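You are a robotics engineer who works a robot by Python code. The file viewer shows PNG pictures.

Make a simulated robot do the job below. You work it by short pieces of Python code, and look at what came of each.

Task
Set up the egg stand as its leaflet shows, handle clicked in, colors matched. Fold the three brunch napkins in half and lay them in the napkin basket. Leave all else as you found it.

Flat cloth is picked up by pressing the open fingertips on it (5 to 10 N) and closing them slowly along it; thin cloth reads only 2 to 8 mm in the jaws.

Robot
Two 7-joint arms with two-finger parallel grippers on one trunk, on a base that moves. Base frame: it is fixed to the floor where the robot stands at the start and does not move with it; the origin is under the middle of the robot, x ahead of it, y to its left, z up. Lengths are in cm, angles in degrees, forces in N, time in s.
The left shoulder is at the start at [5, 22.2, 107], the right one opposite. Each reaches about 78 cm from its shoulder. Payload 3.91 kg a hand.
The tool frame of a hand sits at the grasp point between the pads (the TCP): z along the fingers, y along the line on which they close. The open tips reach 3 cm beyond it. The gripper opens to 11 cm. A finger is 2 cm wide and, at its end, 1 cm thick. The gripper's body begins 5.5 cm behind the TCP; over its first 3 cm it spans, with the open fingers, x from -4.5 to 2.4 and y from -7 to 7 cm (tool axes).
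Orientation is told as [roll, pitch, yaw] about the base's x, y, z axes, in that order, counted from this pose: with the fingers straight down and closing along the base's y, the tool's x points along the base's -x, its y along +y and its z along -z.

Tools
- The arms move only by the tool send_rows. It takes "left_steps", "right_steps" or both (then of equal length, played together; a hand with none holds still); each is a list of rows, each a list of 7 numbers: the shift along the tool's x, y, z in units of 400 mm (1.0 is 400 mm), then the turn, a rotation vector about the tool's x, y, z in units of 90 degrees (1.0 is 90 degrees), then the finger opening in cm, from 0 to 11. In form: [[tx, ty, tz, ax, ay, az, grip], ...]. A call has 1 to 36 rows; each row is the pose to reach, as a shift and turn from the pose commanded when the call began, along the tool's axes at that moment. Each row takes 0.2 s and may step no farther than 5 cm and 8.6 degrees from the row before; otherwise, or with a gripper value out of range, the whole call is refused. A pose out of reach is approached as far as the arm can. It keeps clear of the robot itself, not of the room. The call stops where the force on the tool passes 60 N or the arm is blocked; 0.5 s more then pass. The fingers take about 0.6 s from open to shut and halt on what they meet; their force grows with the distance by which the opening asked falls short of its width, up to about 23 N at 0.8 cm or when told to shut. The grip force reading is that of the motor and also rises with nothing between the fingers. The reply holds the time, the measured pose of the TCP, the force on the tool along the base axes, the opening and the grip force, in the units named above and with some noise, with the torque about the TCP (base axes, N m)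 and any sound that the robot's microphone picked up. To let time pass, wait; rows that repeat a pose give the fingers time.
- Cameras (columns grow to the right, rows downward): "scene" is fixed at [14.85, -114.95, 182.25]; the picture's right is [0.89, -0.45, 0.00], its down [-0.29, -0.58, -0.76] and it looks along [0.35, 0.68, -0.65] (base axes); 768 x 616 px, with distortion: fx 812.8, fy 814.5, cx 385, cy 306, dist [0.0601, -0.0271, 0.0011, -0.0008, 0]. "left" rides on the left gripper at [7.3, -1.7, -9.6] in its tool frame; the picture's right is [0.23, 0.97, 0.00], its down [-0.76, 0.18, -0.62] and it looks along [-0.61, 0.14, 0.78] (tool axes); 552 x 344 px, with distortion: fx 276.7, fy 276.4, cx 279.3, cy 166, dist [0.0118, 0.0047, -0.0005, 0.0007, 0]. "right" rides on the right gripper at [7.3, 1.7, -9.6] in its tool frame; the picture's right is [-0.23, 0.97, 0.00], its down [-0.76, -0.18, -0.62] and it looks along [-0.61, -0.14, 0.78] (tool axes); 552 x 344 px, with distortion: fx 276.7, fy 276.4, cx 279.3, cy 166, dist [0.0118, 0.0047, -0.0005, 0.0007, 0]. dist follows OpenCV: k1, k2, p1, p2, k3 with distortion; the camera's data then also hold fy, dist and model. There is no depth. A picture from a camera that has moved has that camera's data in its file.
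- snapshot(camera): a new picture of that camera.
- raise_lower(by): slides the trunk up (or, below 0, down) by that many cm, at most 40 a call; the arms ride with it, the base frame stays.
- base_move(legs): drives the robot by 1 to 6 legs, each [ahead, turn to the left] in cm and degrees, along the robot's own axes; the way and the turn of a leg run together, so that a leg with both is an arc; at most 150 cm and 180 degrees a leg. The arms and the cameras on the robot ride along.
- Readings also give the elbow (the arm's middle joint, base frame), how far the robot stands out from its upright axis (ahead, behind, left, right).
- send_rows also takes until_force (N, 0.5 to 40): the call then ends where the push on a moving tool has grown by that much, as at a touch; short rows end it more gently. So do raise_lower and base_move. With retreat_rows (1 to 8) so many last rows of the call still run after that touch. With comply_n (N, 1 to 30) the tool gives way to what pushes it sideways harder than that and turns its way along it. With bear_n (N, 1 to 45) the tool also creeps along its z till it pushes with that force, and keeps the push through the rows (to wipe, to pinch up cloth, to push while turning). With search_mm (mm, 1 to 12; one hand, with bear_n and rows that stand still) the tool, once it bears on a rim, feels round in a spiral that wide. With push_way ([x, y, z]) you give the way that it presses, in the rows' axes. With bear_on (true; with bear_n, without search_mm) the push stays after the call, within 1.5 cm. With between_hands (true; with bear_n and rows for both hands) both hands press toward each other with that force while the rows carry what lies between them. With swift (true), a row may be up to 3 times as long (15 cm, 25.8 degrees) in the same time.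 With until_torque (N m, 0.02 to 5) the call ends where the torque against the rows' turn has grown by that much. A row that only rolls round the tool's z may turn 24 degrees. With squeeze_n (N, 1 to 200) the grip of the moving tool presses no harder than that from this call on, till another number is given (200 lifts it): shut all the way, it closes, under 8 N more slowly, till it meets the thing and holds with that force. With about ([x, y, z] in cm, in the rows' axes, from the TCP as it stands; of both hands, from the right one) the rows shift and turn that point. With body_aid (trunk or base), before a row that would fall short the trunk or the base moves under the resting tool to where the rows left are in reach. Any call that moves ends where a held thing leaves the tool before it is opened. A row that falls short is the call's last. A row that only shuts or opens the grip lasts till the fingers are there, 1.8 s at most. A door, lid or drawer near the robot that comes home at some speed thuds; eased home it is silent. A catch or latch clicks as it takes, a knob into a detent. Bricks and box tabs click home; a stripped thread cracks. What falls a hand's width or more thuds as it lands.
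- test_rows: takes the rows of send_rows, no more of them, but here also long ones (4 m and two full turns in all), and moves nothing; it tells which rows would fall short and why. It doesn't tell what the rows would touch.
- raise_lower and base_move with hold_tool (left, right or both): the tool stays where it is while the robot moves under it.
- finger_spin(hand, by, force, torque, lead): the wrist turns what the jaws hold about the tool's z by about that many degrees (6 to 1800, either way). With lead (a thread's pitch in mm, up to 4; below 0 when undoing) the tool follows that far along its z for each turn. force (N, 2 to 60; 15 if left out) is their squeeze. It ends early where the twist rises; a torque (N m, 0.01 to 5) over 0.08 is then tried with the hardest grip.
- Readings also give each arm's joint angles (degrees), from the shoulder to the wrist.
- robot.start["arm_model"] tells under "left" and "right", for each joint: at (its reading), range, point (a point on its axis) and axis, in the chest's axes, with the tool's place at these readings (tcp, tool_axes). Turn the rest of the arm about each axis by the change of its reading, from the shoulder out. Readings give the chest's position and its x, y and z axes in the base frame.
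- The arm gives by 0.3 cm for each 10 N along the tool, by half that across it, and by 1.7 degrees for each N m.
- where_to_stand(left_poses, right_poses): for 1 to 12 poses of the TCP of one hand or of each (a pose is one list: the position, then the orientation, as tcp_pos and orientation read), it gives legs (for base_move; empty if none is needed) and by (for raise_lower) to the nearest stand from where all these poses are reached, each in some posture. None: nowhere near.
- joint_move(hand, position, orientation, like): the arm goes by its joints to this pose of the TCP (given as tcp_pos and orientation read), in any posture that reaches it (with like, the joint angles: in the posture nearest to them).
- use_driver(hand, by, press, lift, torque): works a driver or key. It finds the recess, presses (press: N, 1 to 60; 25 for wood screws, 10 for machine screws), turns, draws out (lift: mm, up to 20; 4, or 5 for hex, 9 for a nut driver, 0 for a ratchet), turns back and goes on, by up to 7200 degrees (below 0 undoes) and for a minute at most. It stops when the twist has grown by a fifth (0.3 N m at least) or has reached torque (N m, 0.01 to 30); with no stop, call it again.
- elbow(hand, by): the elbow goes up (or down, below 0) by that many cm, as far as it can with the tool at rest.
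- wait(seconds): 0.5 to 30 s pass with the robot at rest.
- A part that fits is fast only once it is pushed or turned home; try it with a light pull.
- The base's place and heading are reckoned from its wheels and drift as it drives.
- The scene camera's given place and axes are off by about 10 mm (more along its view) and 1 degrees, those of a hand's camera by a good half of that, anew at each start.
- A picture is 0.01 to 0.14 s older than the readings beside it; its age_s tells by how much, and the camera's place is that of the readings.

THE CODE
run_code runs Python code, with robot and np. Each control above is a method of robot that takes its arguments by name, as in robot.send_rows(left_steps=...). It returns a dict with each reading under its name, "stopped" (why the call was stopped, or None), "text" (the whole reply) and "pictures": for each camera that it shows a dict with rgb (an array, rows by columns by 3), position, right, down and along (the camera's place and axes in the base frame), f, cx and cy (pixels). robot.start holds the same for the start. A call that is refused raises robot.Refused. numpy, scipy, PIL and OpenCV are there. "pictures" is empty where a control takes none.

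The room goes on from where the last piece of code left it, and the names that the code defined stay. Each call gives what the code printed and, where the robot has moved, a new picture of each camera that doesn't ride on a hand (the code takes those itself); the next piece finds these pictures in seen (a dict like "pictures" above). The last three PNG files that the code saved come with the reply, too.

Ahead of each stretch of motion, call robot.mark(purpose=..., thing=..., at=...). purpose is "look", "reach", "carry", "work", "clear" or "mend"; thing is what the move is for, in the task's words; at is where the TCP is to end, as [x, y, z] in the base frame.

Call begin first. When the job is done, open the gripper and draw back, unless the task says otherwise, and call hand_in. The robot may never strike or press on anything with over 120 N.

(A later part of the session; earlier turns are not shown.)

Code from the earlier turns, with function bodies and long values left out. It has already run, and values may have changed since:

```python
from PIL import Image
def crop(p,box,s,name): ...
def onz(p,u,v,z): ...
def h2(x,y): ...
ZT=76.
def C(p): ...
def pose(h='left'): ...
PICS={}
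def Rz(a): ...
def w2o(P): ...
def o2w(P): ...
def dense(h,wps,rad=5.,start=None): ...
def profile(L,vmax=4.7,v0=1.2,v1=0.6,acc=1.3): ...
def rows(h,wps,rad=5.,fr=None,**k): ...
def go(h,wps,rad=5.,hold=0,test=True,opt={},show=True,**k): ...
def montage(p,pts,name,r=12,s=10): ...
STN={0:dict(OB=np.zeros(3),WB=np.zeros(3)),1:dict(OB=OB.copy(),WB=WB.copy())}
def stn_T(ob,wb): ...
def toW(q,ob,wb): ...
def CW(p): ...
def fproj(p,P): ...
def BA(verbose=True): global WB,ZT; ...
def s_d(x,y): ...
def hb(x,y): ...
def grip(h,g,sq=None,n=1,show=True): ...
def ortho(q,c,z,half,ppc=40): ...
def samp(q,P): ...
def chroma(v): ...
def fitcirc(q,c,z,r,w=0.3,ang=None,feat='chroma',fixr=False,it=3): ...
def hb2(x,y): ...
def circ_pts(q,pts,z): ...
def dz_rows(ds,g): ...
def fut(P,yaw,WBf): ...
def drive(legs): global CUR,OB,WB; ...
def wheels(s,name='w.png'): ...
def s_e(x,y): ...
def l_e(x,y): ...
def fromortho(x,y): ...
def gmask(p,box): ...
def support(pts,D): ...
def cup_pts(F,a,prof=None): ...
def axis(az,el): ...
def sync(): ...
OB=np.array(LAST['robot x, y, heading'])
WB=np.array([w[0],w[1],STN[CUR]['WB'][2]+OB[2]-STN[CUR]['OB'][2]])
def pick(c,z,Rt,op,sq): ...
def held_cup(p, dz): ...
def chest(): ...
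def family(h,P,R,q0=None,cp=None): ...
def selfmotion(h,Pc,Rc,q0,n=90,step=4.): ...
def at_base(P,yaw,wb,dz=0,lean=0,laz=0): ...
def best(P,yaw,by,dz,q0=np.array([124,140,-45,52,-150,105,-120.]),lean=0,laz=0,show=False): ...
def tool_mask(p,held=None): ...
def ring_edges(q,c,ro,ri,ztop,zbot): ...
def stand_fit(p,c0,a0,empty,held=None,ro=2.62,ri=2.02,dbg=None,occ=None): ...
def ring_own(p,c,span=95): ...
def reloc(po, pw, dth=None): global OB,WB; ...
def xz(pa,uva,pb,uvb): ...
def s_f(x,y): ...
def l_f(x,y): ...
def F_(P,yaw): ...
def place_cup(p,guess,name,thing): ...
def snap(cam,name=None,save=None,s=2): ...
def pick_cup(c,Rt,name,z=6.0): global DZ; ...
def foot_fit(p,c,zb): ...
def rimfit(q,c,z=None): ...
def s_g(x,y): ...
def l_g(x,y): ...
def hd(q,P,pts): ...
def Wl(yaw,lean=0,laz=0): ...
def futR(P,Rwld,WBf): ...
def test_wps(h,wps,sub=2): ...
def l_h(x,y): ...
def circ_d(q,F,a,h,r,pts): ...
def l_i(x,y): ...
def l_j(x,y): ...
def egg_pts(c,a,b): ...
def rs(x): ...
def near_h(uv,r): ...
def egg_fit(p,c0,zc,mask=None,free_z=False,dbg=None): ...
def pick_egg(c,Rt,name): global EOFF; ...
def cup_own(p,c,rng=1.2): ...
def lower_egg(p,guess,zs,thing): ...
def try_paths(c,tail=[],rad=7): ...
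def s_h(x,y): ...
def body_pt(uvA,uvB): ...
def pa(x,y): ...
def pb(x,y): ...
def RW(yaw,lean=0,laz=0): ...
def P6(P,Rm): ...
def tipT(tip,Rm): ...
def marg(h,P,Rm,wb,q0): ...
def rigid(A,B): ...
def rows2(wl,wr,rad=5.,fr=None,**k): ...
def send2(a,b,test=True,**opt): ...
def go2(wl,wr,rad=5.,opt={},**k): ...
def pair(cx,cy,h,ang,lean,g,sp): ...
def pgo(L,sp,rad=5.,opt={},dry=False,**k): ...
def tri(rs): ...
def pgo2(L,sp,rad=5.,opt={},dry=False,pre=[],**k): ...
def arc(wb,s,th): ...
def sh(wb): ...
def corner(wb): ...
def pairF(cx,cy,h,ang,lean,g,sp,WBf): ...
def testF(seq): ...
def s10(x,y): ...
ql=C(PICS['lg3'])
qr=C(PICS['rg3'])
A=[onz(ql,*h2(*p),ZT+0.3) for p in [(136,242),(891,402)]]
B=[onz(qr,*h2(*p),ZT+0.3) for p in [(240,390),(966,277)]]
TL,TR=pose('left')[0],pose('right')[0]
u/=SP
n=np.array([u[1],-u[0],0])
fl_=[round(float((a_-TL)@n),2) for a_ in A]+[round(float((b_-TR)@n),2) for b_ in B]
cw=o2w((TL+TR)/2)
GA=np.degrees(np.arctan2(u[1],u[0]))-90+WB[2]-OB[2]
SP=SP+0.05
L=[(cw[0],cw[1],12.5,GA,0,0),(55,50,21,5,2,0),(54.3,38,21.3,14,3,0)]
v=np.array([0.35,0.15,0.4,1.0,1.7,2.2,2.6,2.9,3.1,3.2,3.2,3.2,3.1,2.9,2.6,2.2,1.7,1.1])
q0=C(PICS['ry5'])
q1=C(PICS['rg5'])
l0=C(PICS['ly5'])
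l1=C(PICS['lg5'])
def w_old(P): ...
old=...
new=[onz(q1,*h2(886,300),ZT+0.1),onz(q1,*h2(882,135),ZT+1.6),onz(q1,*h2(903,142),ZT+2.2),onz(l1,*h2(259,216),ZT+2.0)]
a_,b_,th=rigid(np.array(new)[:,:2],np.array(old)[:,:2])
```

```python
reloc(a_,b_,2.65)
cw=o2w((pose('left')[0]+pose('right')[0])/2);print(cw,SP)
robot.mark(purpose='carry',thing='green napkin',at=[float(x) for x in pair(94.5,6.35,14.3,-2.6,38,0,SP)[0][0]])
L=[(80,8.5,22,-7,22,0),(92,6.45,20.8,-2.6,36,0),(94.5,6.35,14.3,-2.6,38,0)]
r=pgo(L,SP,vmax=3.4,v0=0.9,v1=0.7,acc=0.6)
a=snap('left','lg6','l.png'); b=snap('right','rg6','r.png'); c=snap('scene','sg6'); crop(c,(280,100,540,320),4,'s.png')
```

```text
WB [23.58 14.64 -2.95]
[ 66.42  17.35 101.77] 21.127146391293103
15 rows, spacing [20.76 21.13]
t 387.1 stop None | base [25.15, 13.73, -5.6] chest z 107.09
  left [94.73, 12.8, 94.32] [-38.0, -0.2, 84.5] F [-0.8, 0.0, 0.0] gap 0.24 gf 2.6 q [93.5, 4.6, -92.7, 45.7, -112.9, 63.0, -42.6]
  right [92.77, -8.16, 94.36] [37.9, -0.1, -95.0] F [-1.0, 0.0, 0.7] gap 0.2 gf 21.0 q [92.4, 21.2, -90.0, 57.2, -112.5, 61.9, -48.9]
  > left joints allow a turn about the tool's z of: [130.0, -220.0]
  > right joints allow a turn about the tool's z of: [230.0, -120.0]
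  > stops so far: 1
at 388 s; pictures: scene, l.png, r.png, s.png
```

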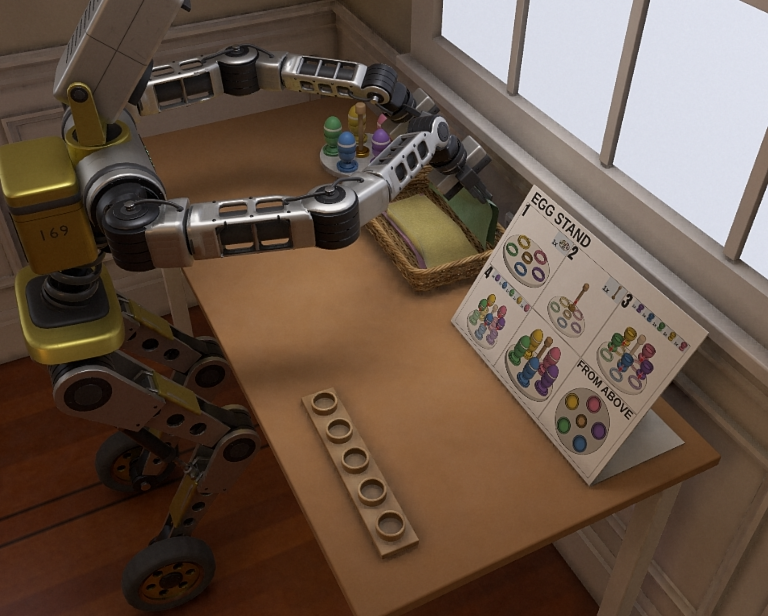

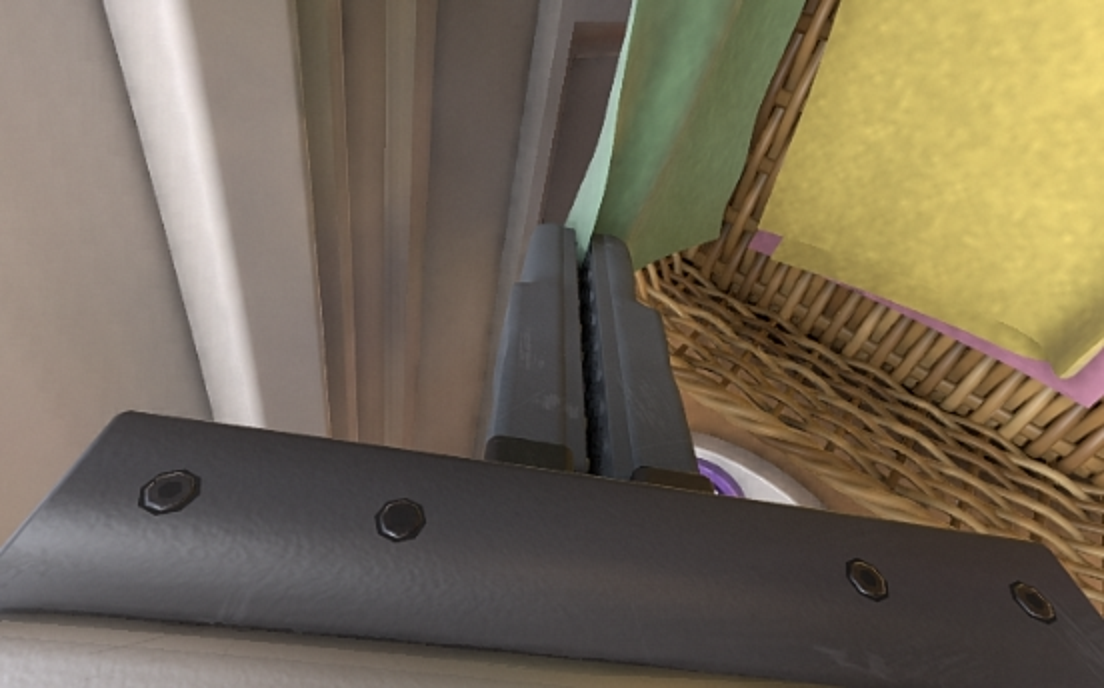

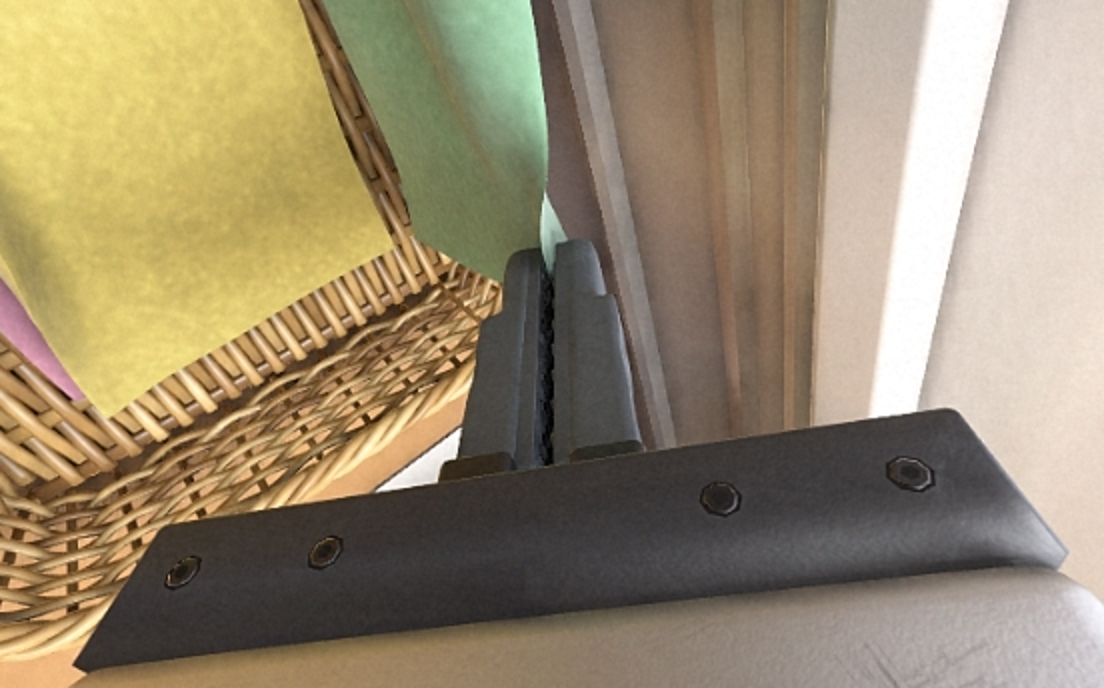

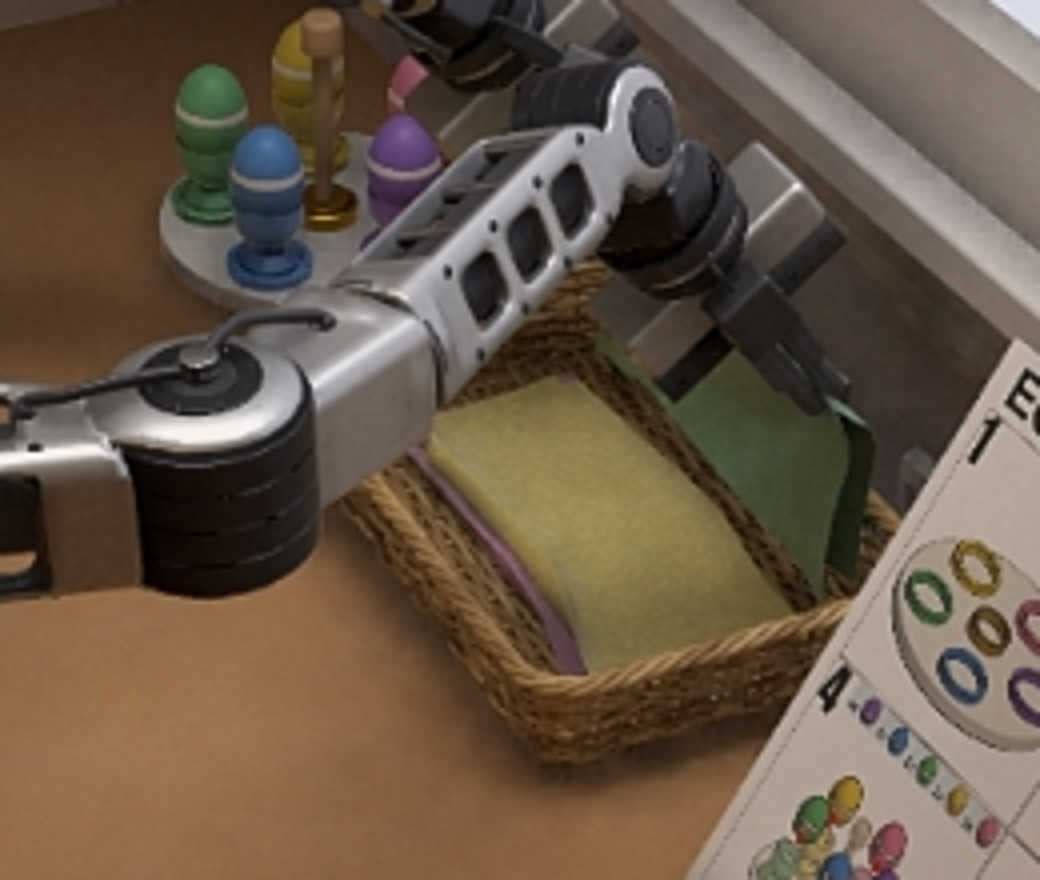

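```python
robot.mark(purpose='carry',thing='green napkin',at=[float(x) for x in pair(82,6.95,3.0,-2.6,16,0,SP)[0][0]])
r=pgo([(92.8,6.45,11.2,-2.6,36,0),(86.9,6.7,6.4,-2.6,27,0),(84.0,6.85,3.9,-2.6,21,0),(82.0,6.95,3.0,-2.6,16,0)],SP+0.05,rad=2,vmax=1.5,v0=0.8,v1=0.5,acc=0.4)
a=snap('left','lg7','l.png'); b=snap('right','rg7','r.png'); c=snap('scene','sg7'); crop(c,(280,100,540,320),4,'s.png')
```

```text
14 rows, spacing [21.08 21.18]
t 390.8 stop None | base [25.15, 13.73, -5.6] chest z 106.99
  left [83.26, 13.93, 83.66] [-16.0, 0.1, 85.0] F [0.7, 0.5, -0.9] gap 0.24 gf 2.9 q [86.2, 13.6, -94.0, 67.4, -104.8, 75.0, -33.1]
  right [81.39, -7.11, 83.61] [16.3, 0.1, -95.5] F [0.5, -1.1, -0.6] gap 0.2 gf 21.2 q [86.5, 29.8, -94.3, 76.3, -103.8, 72.4, -40.7]
  > left joints allow a turn about the tool's z of: [140.0, -210.0]
  > right joints allow a turn about the tool's z of: [220.0, -130.0]
  > stops so far: 1
at 391 s; pictures: scene, l.png, r.png, s.png
```

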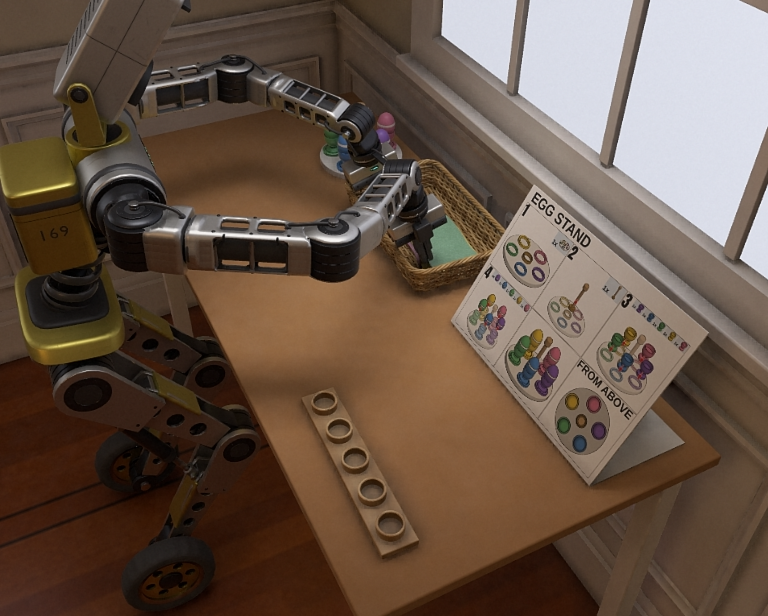

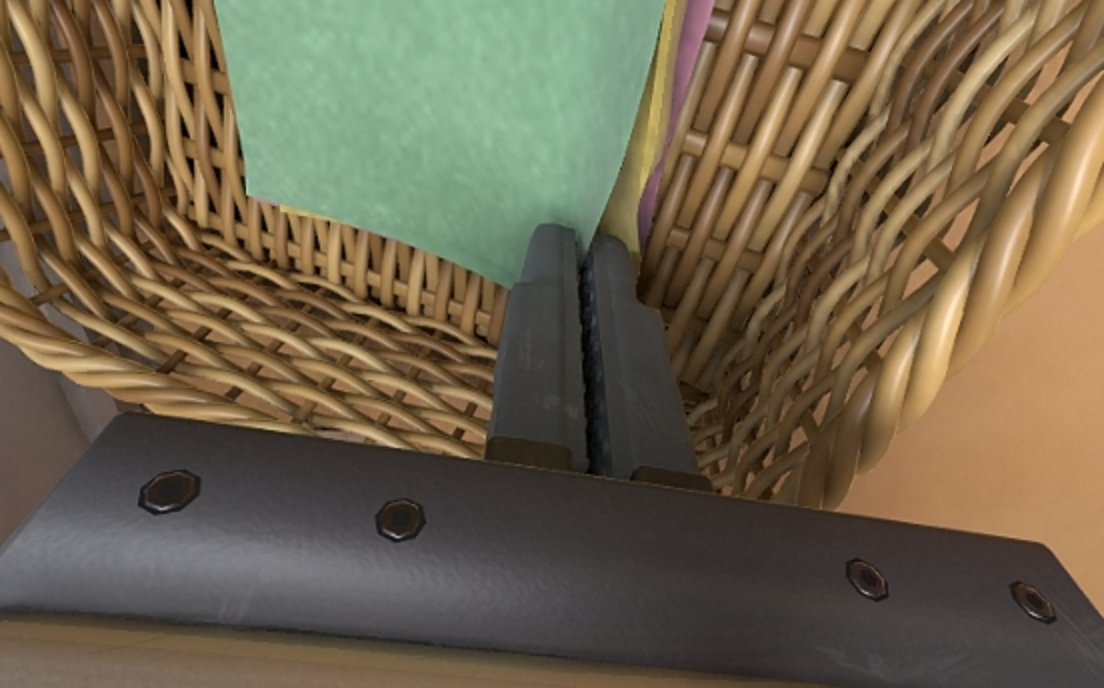

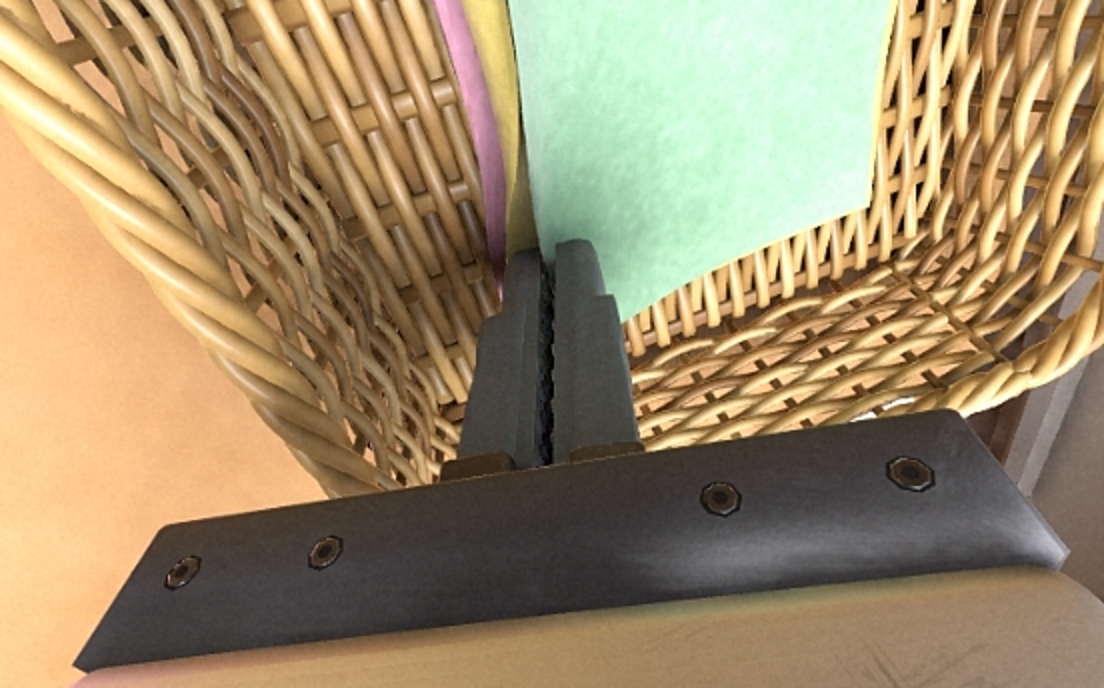

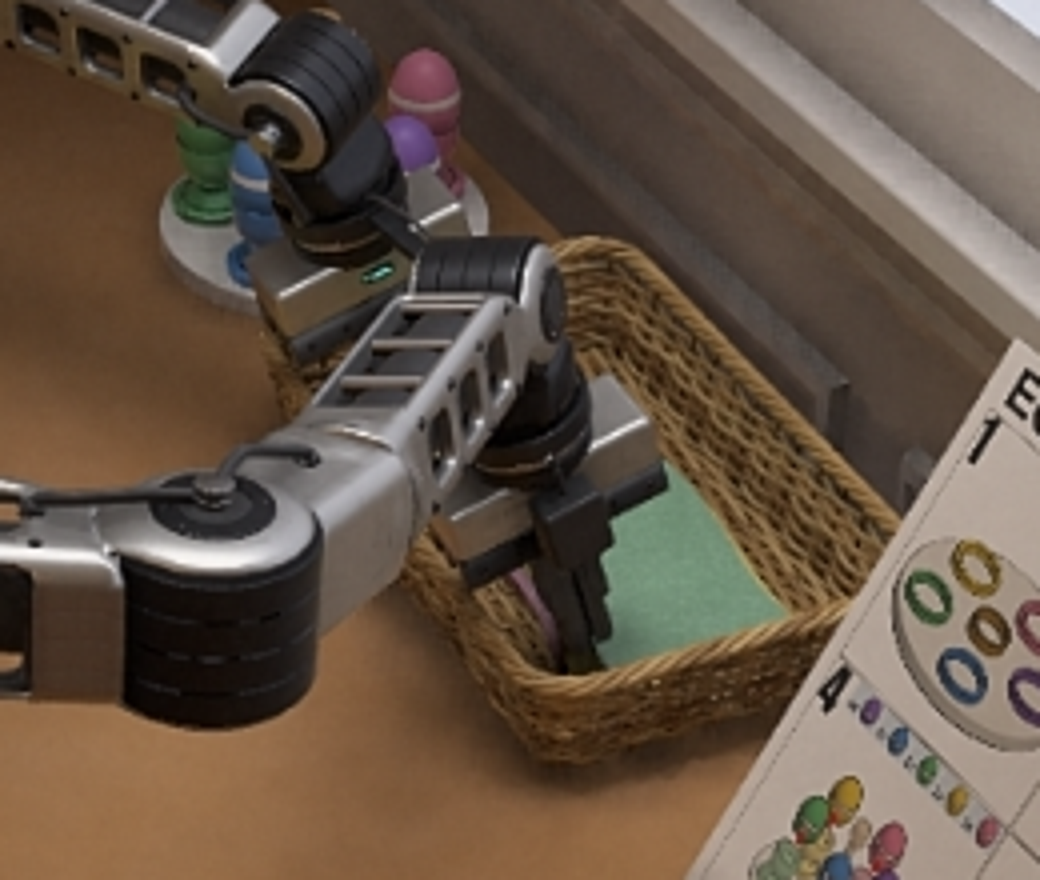

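```python
robot.mark(purpose='clear',thing='green napkin',at=[float(x) for x in pair(80,7.1,13,-2.6,6,3,21.2)[0][0]])
r=pgo2([(80.7,7.0,3.7,-2.6,9,2.4),(80.3,7.1,13,-2.6,6,3)],21.2,rad=1.2,pre=[1.6,2.4,2.4],v0=0.7,v1=1.3,vmax=3.3,acc=0.7)
a=snap('left','lg8','l.png'); b=snap('right','rg8','r.png'); c=snap('scene','sg8'); crop(c,(280,100,540,320),4,'s.png')
```

```text
11 rows
t 394.2 stop None | base [25.15, 13.73, -5.6] chest z 106.99
  left [82.11, 14.2, 93.7] [-5.9, 0.1, 84.5] F [-1.1, 0.4, -2.3] gap 3.04 gf 0.0 q [95.2, 10.6, -87.6, 59.2, -91.7, 91.6, -41.4]
  right [80.22, -6.92, 93.73] [5.9, 0.2, -95.2] F [-1.0, -1.1, -1.4] gap 3.0 gf 0.0 q [95.8, 26.2, -88.9, 68.2, -90.3, 90.8, -48.3]
  > left joints allow a turn about the tool's z of: [130.0, -210.0]
  > right joints allow a turn about the tool's z of: [220.0, -120.0]
  > stops so far: 1
at 394 s; pictures: scene, l.png, r.png, s.png
```

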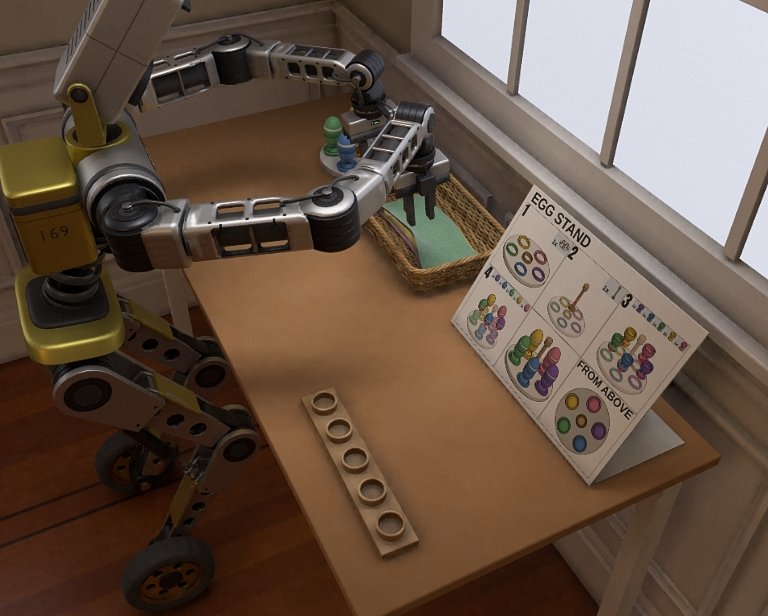

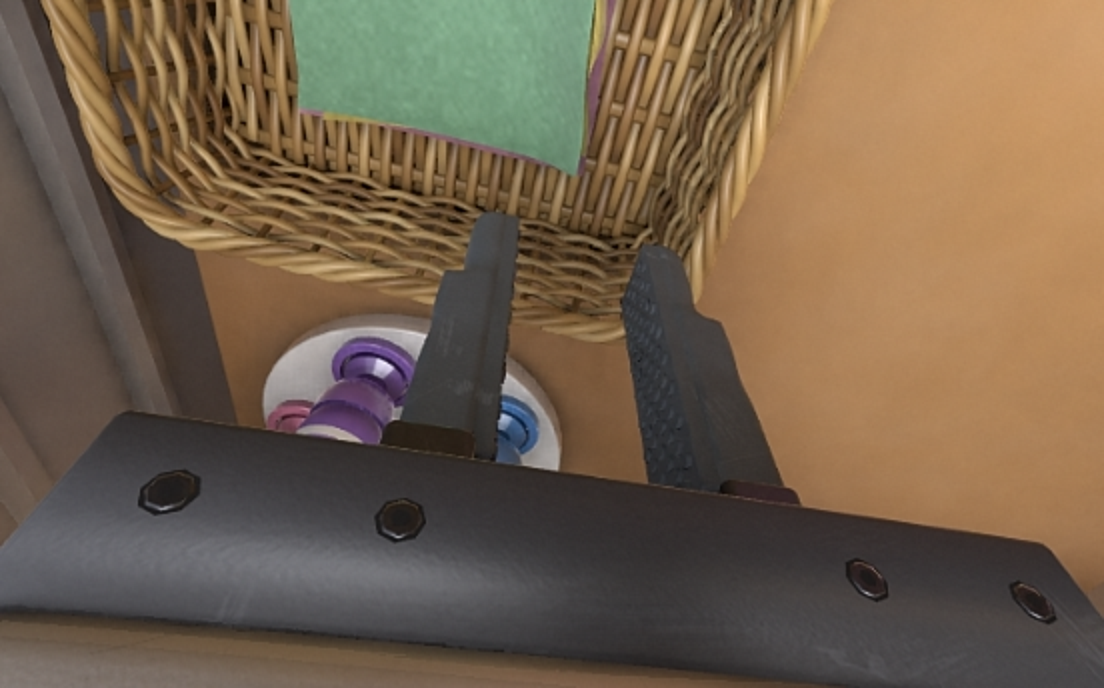

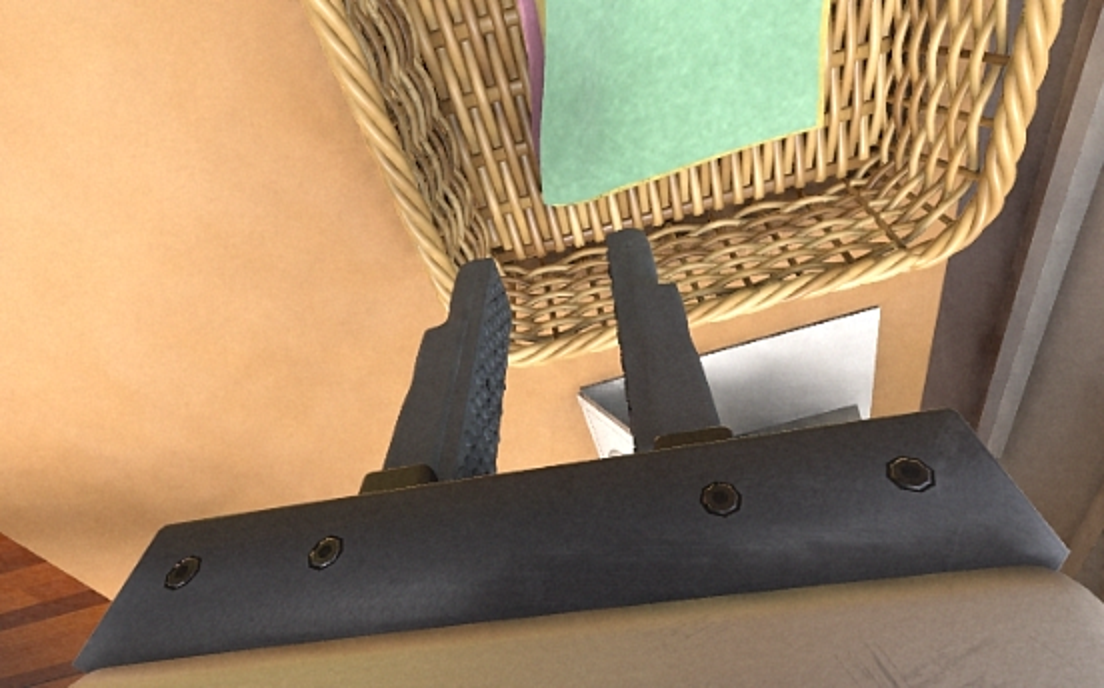

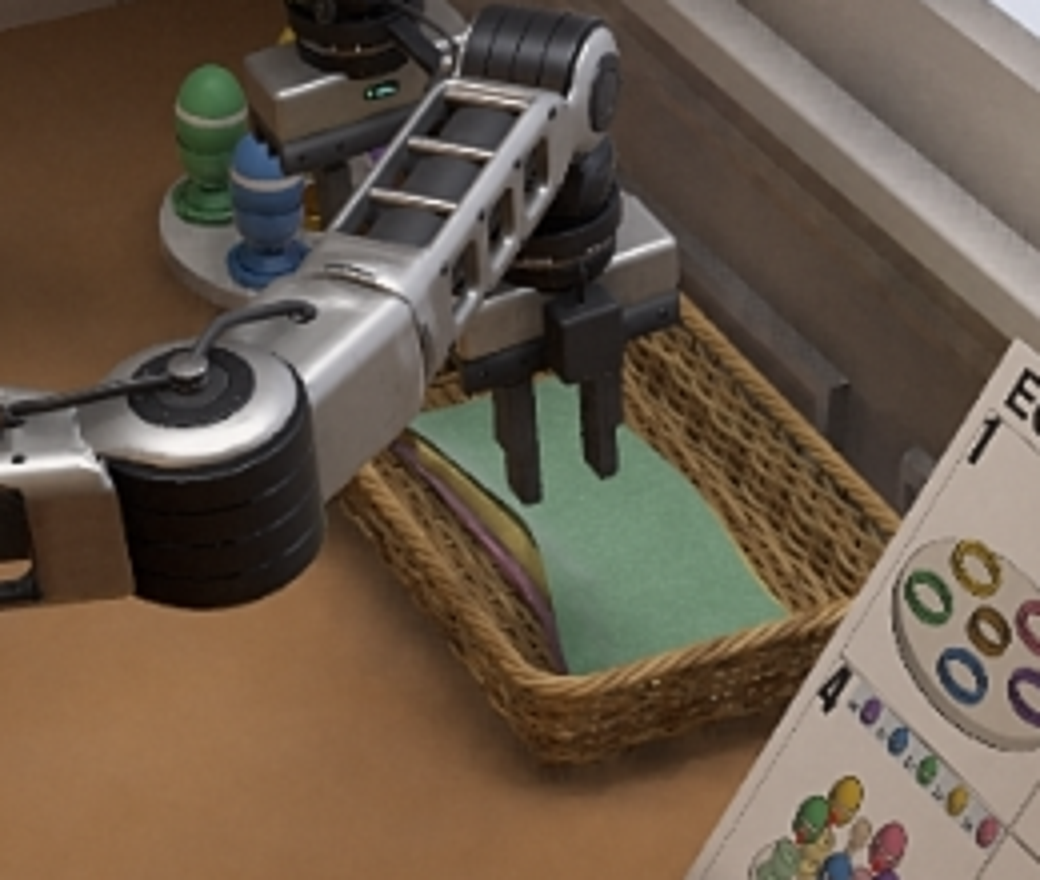

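```python
ql=CW(PICS['lg8']);qr=CW(PICS['rg8']);qs=C(PICS['sg8'])
def s4(x,y): return (280+x/4-.5,100+y/4-.5)
for h in (2,3,4,5):
    print('h',h,'L',[tuple(np.round(onz(ql,*h2(*p),ZT+h)[:2],1).tolist()) for p in [(300,107),(577,175),(588,80),(597,2)]],'R',[tuple(np.round(onz(qr,*h2(*p),ZT+h)[:2],1).tolist()) for p in [(818,126),(546,203),(543,100),(546,2)]])
    print('    S',[tuple(np.round(onz(qs,*s4(*p),ZT+h)[:2],1).tolist()) for p in [(415,430),(470,472),(525,520),(545,570),(553,620),(568,672)]])
crop(PICS['sg8'],(370,180,490,280),10,'s.png');crop(PICS['lg8'],(130,0,330,110),6,'l.png');crop(PICS['rg8'],(240,0,440,120),6,'r.png')
```

```text
h 2 L [(93.2, 19.4), (81.0, 19.7), (81.4, 15.8), (81.6, 13.2)] R [(92.4, -6.5), (79.7, -6.1), (80.8, -1.7), (81.9, 1.6)]
    S [(82.4, 17.7), (83.3, 12.8), (83.9, 7.6), (82.8, 3.3), (81.1, -0.6), (79.8, -4.7)]
h 3 L [(92.6, 19.0), (81.0, 19.3), (81.4, 15.6), (81.6, 13.1)] R [(91.9, -6.0), (79.7, -5.7), (80.8, -1.5), (81.9, 1.7)]
    S [(81.7, 16.4), (82.6, 11.6), (83.2, 6.4), (82.1, 2.1), (80.5, -1.7), (79.2, -5.8)]
h 4 L [(92.1, 18.7), (81.0, 18.9), (81.4, 15.4), (81.6, 13.0)] R [(91.4, -5.5), (79.8, -5.3), (80.8, -1.2), (81.8, 1.8)]
    S [(81.1, 15.1), (82.0, 10.3), (82.6, 5.2), (81.5, 1.0), (79.8, -2.8), (78.5, -6.8)]
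h 5 L [(91.6, 18.3), (81.0, 18.5), (81.4, 15.2), (81.6, 12.9)] R [(90.9, -5.1), (79.8, -4.8), (80.8, -1.0), (81.8, 2.0)]
    S [(80.4, 13.8), (81.3, 9.1), (81.9, 4.1), (80.8, -0.2), (79.2, -4.0), (77.9, -7.9)]
at 394 s; pictures: s.png, l.png, r.png
```

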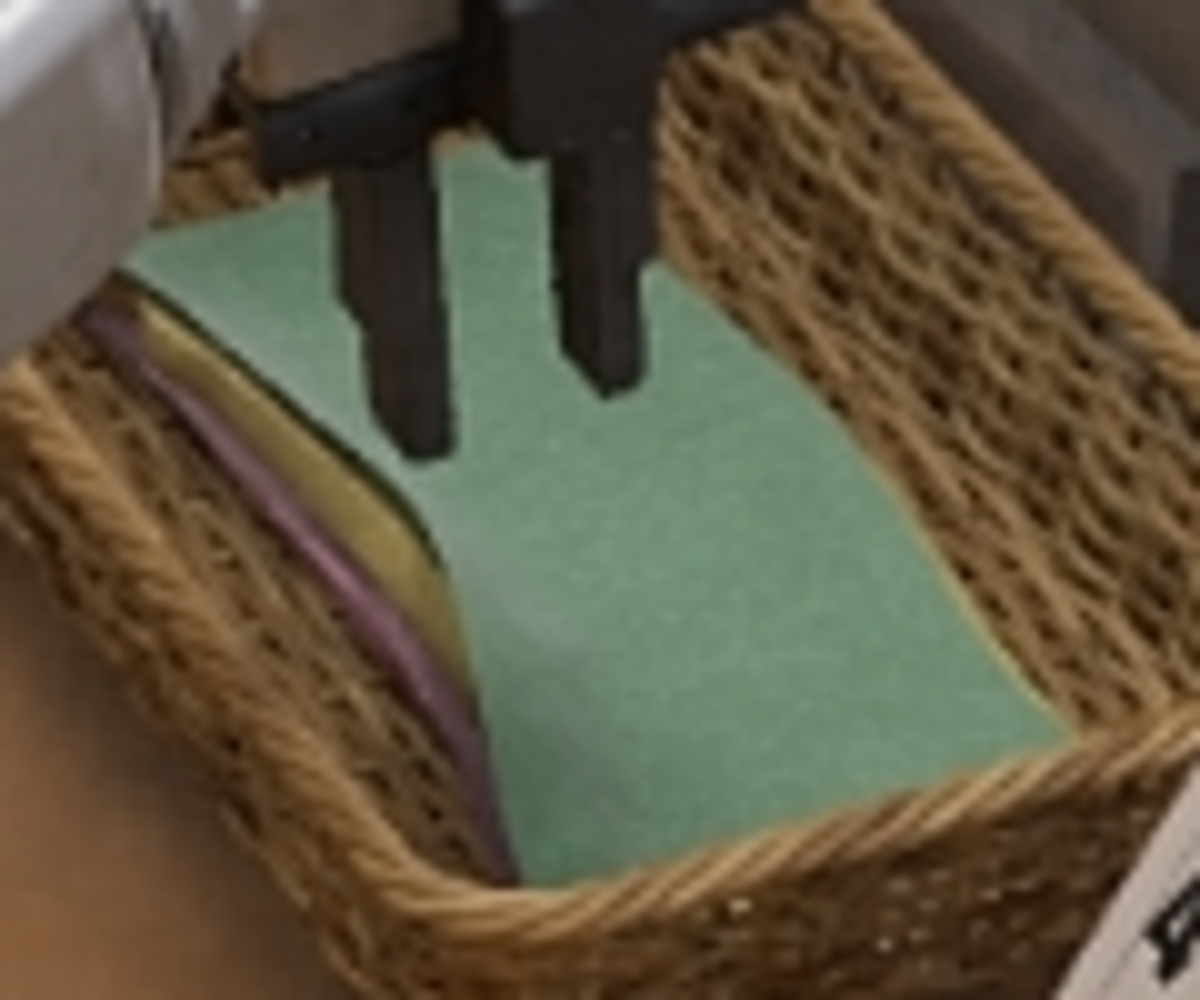

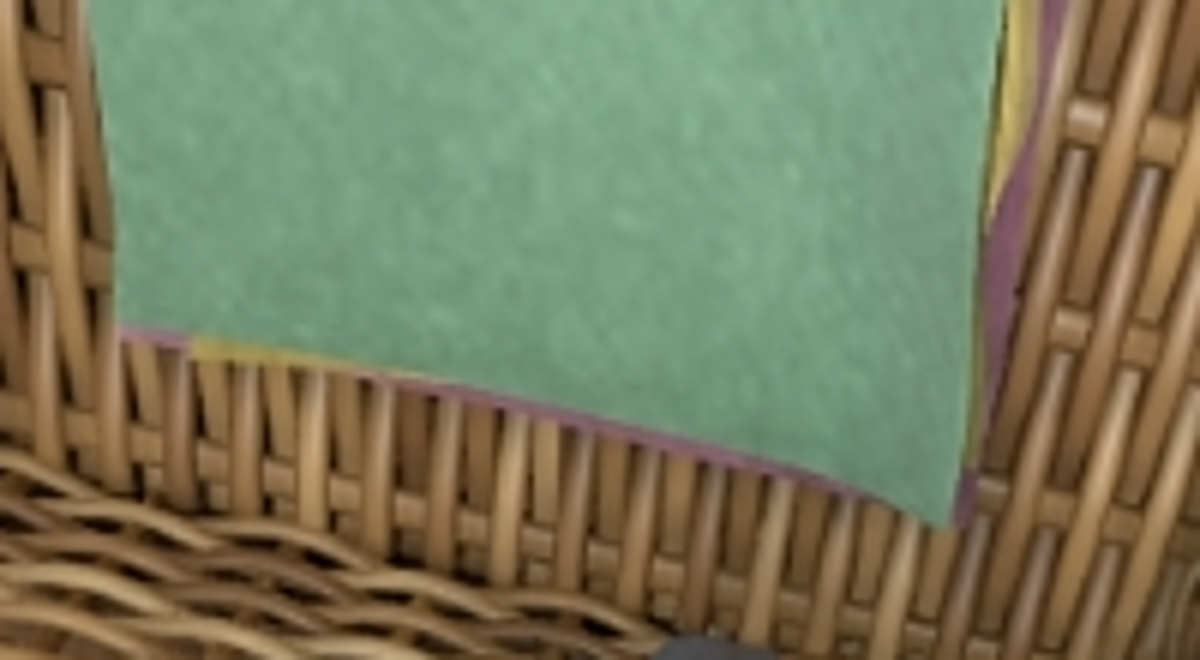

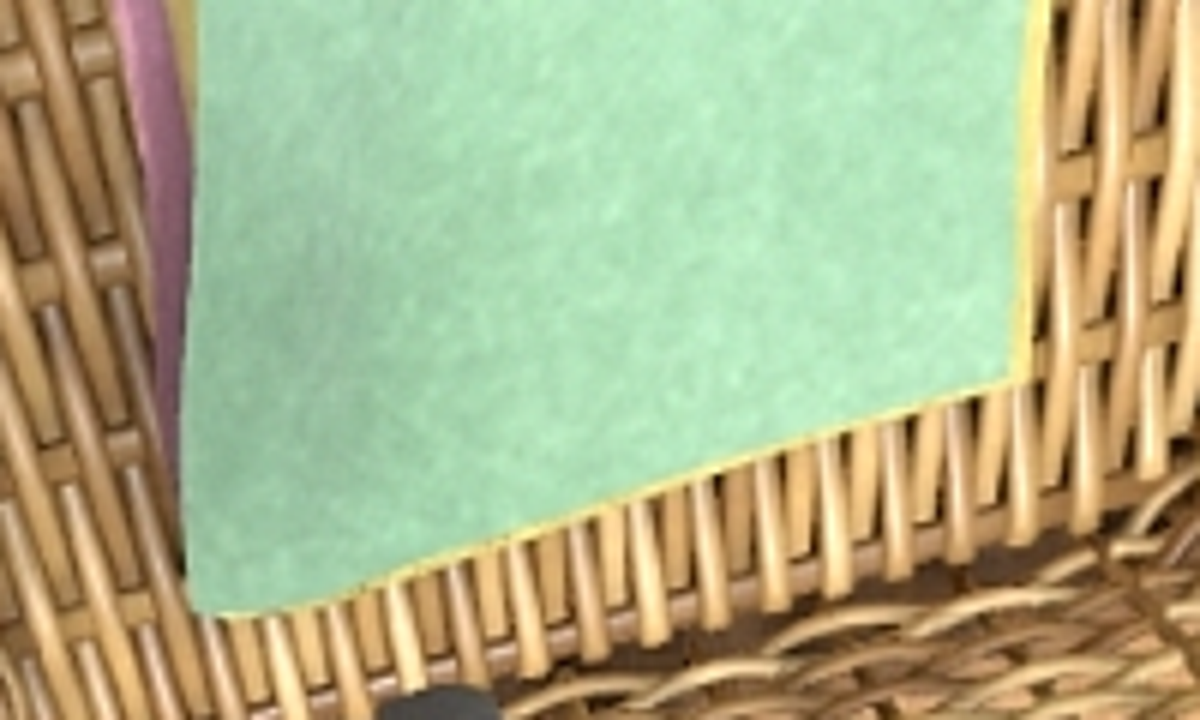

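```python
robot.mark(purpose='clear',thing='napkin basket',at=[float(x) for x in pair(60,12,21,-3,0,9,30)[0][0]])
r=pgo2([(73,8.5,18,-2.8,3,6),(60,12,21,-3,0,9)],28,rad=5,v0=1.2,v1=0.8,vmax=4.2)
a=snap('left','lf','l.png'); b=snap('right','rf','r.png'); c=snap('scene','sf','s.png')
```

```text
9 rows
t 396.5 stop None | base [25.15, 13.73, -5.6] chest z 107.13
  left [62.77, 23.25, 101.66] [-0.1, 0.1, 84.9] F [-1.5, 0.3, -2.5] gap 8.83 gf 0.1 q [106.9, 39.3, -82.7, 112.8, -70.7, 101.0, -13.4]
  right [60.01, -4.52, 101.72] [-0.1, -0.2, -95.8] F [-2.4, -0.2, -1.3] gap 8.89 gf 0.1 q [106.1, 43.9, -81.5, 114.3, -71.0, 103.0, -16.3]
  > left joints allow a turn about the tool's z of: [160.0, -210.0]
  > right joints allow a turn about the tool's z of: [210.0, -160.0]
  > stops so far: 1
at 396 s; pictures: scene, l.png, r.png, s.png
```

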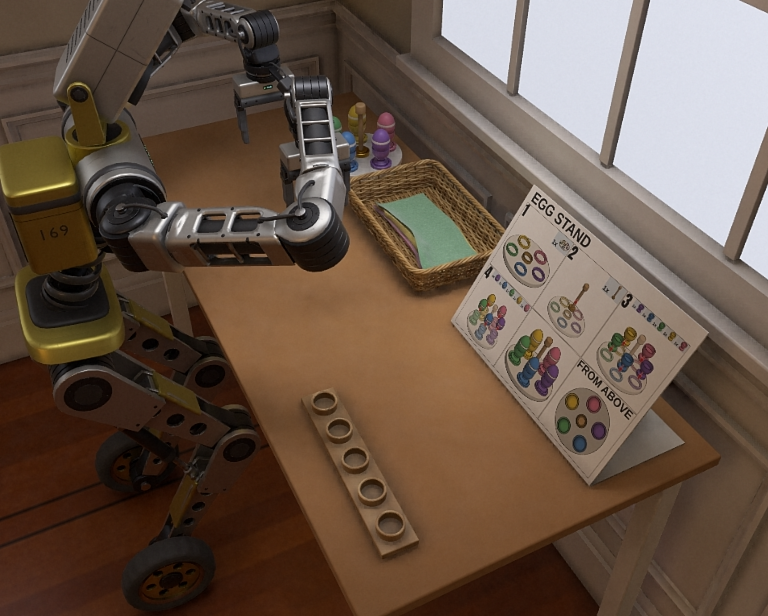

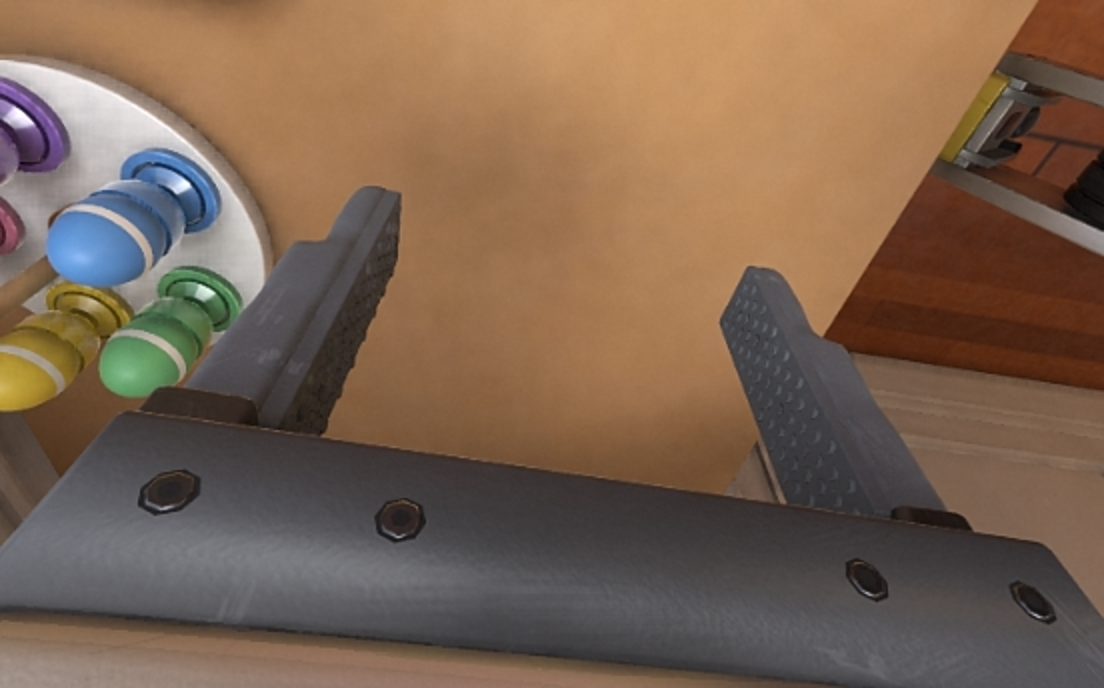

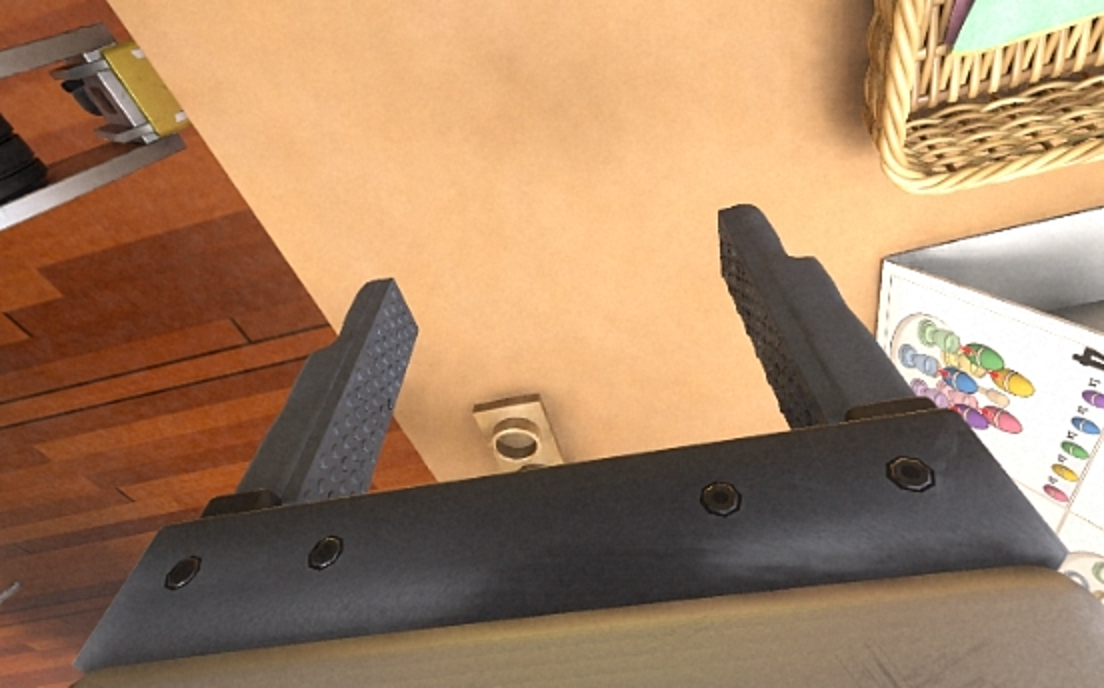

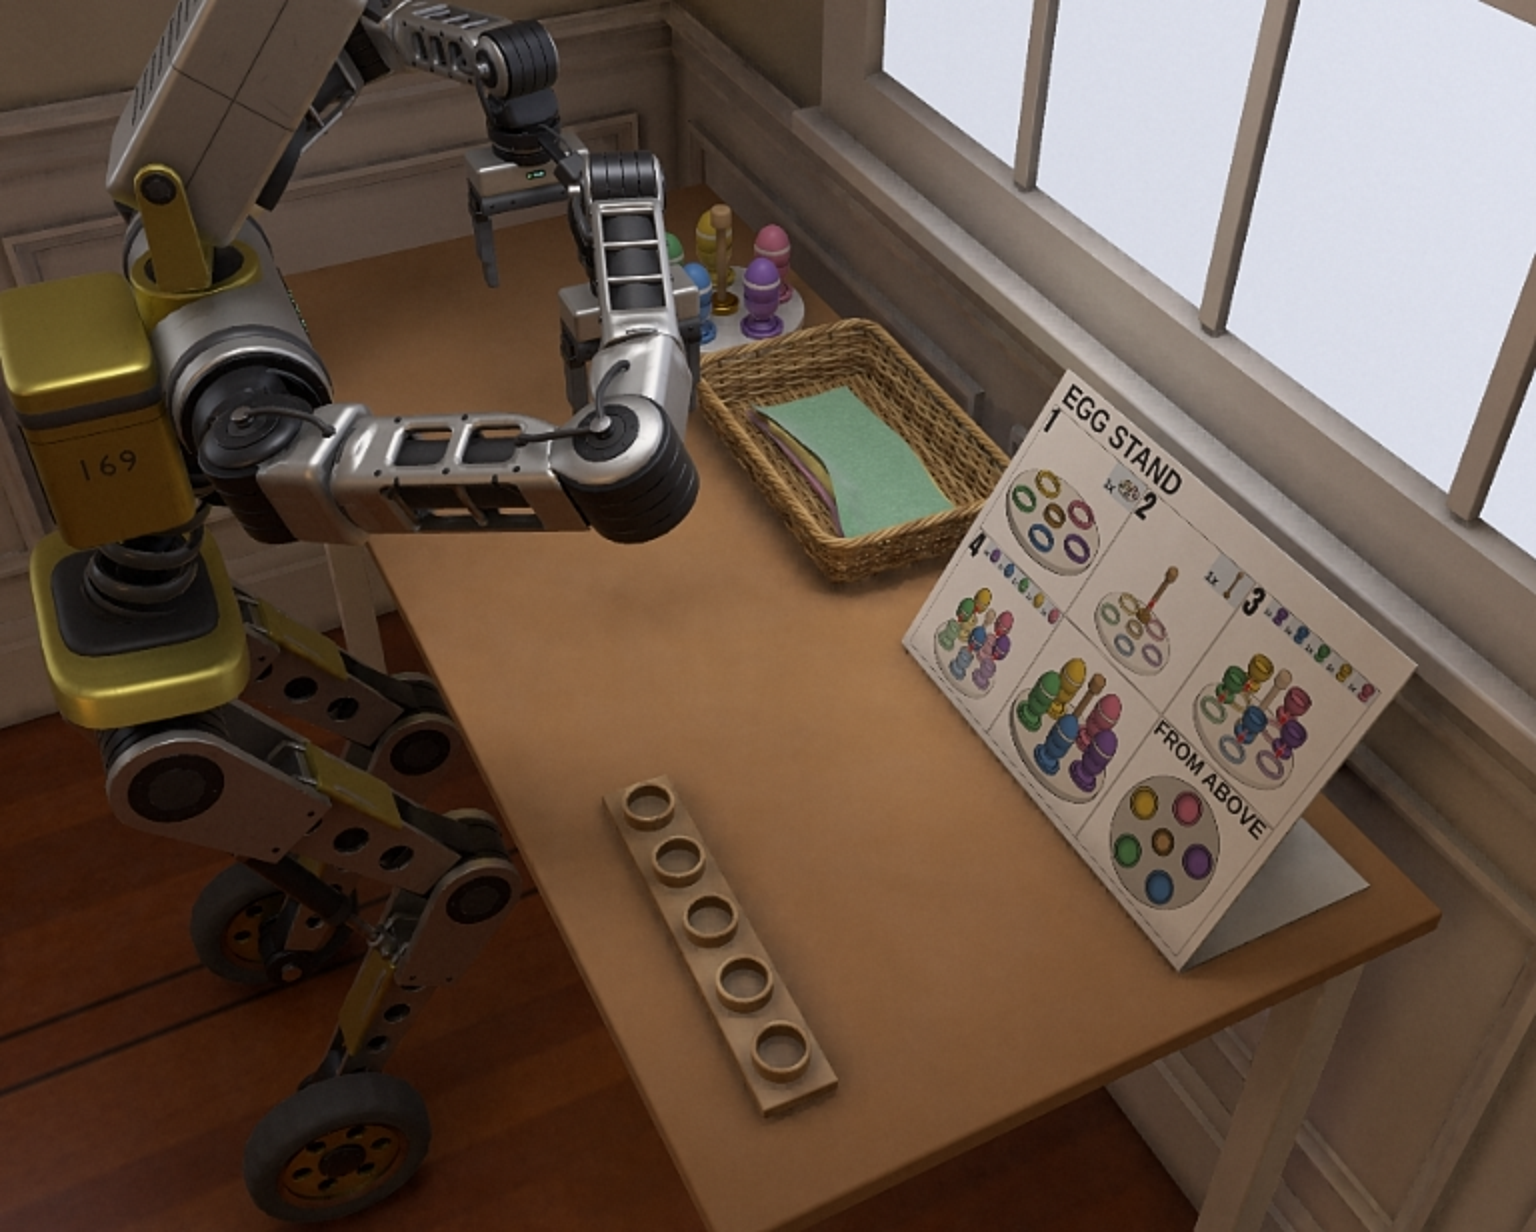

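```python
s0=robot.start['pictures']['scene']['rgb'];s1=PICS['sf']['rgb']
box=(280,80,740,580)
im=np.hstack([s0[box[1]:box[3],box[0]:box[2]],s1[box[1]:box[3],box[0]:box[2]]])
Image.fromarray(im).resize((int(im.shape[1]*1.7),int(im.shape[0]*1.7)),Image.BICUBIC).save('s.png')
crop(PICS['sf'],(340,140,520,300),6,'l.png')
```

```text
at 396 s; pictures: s.png, l.png
```

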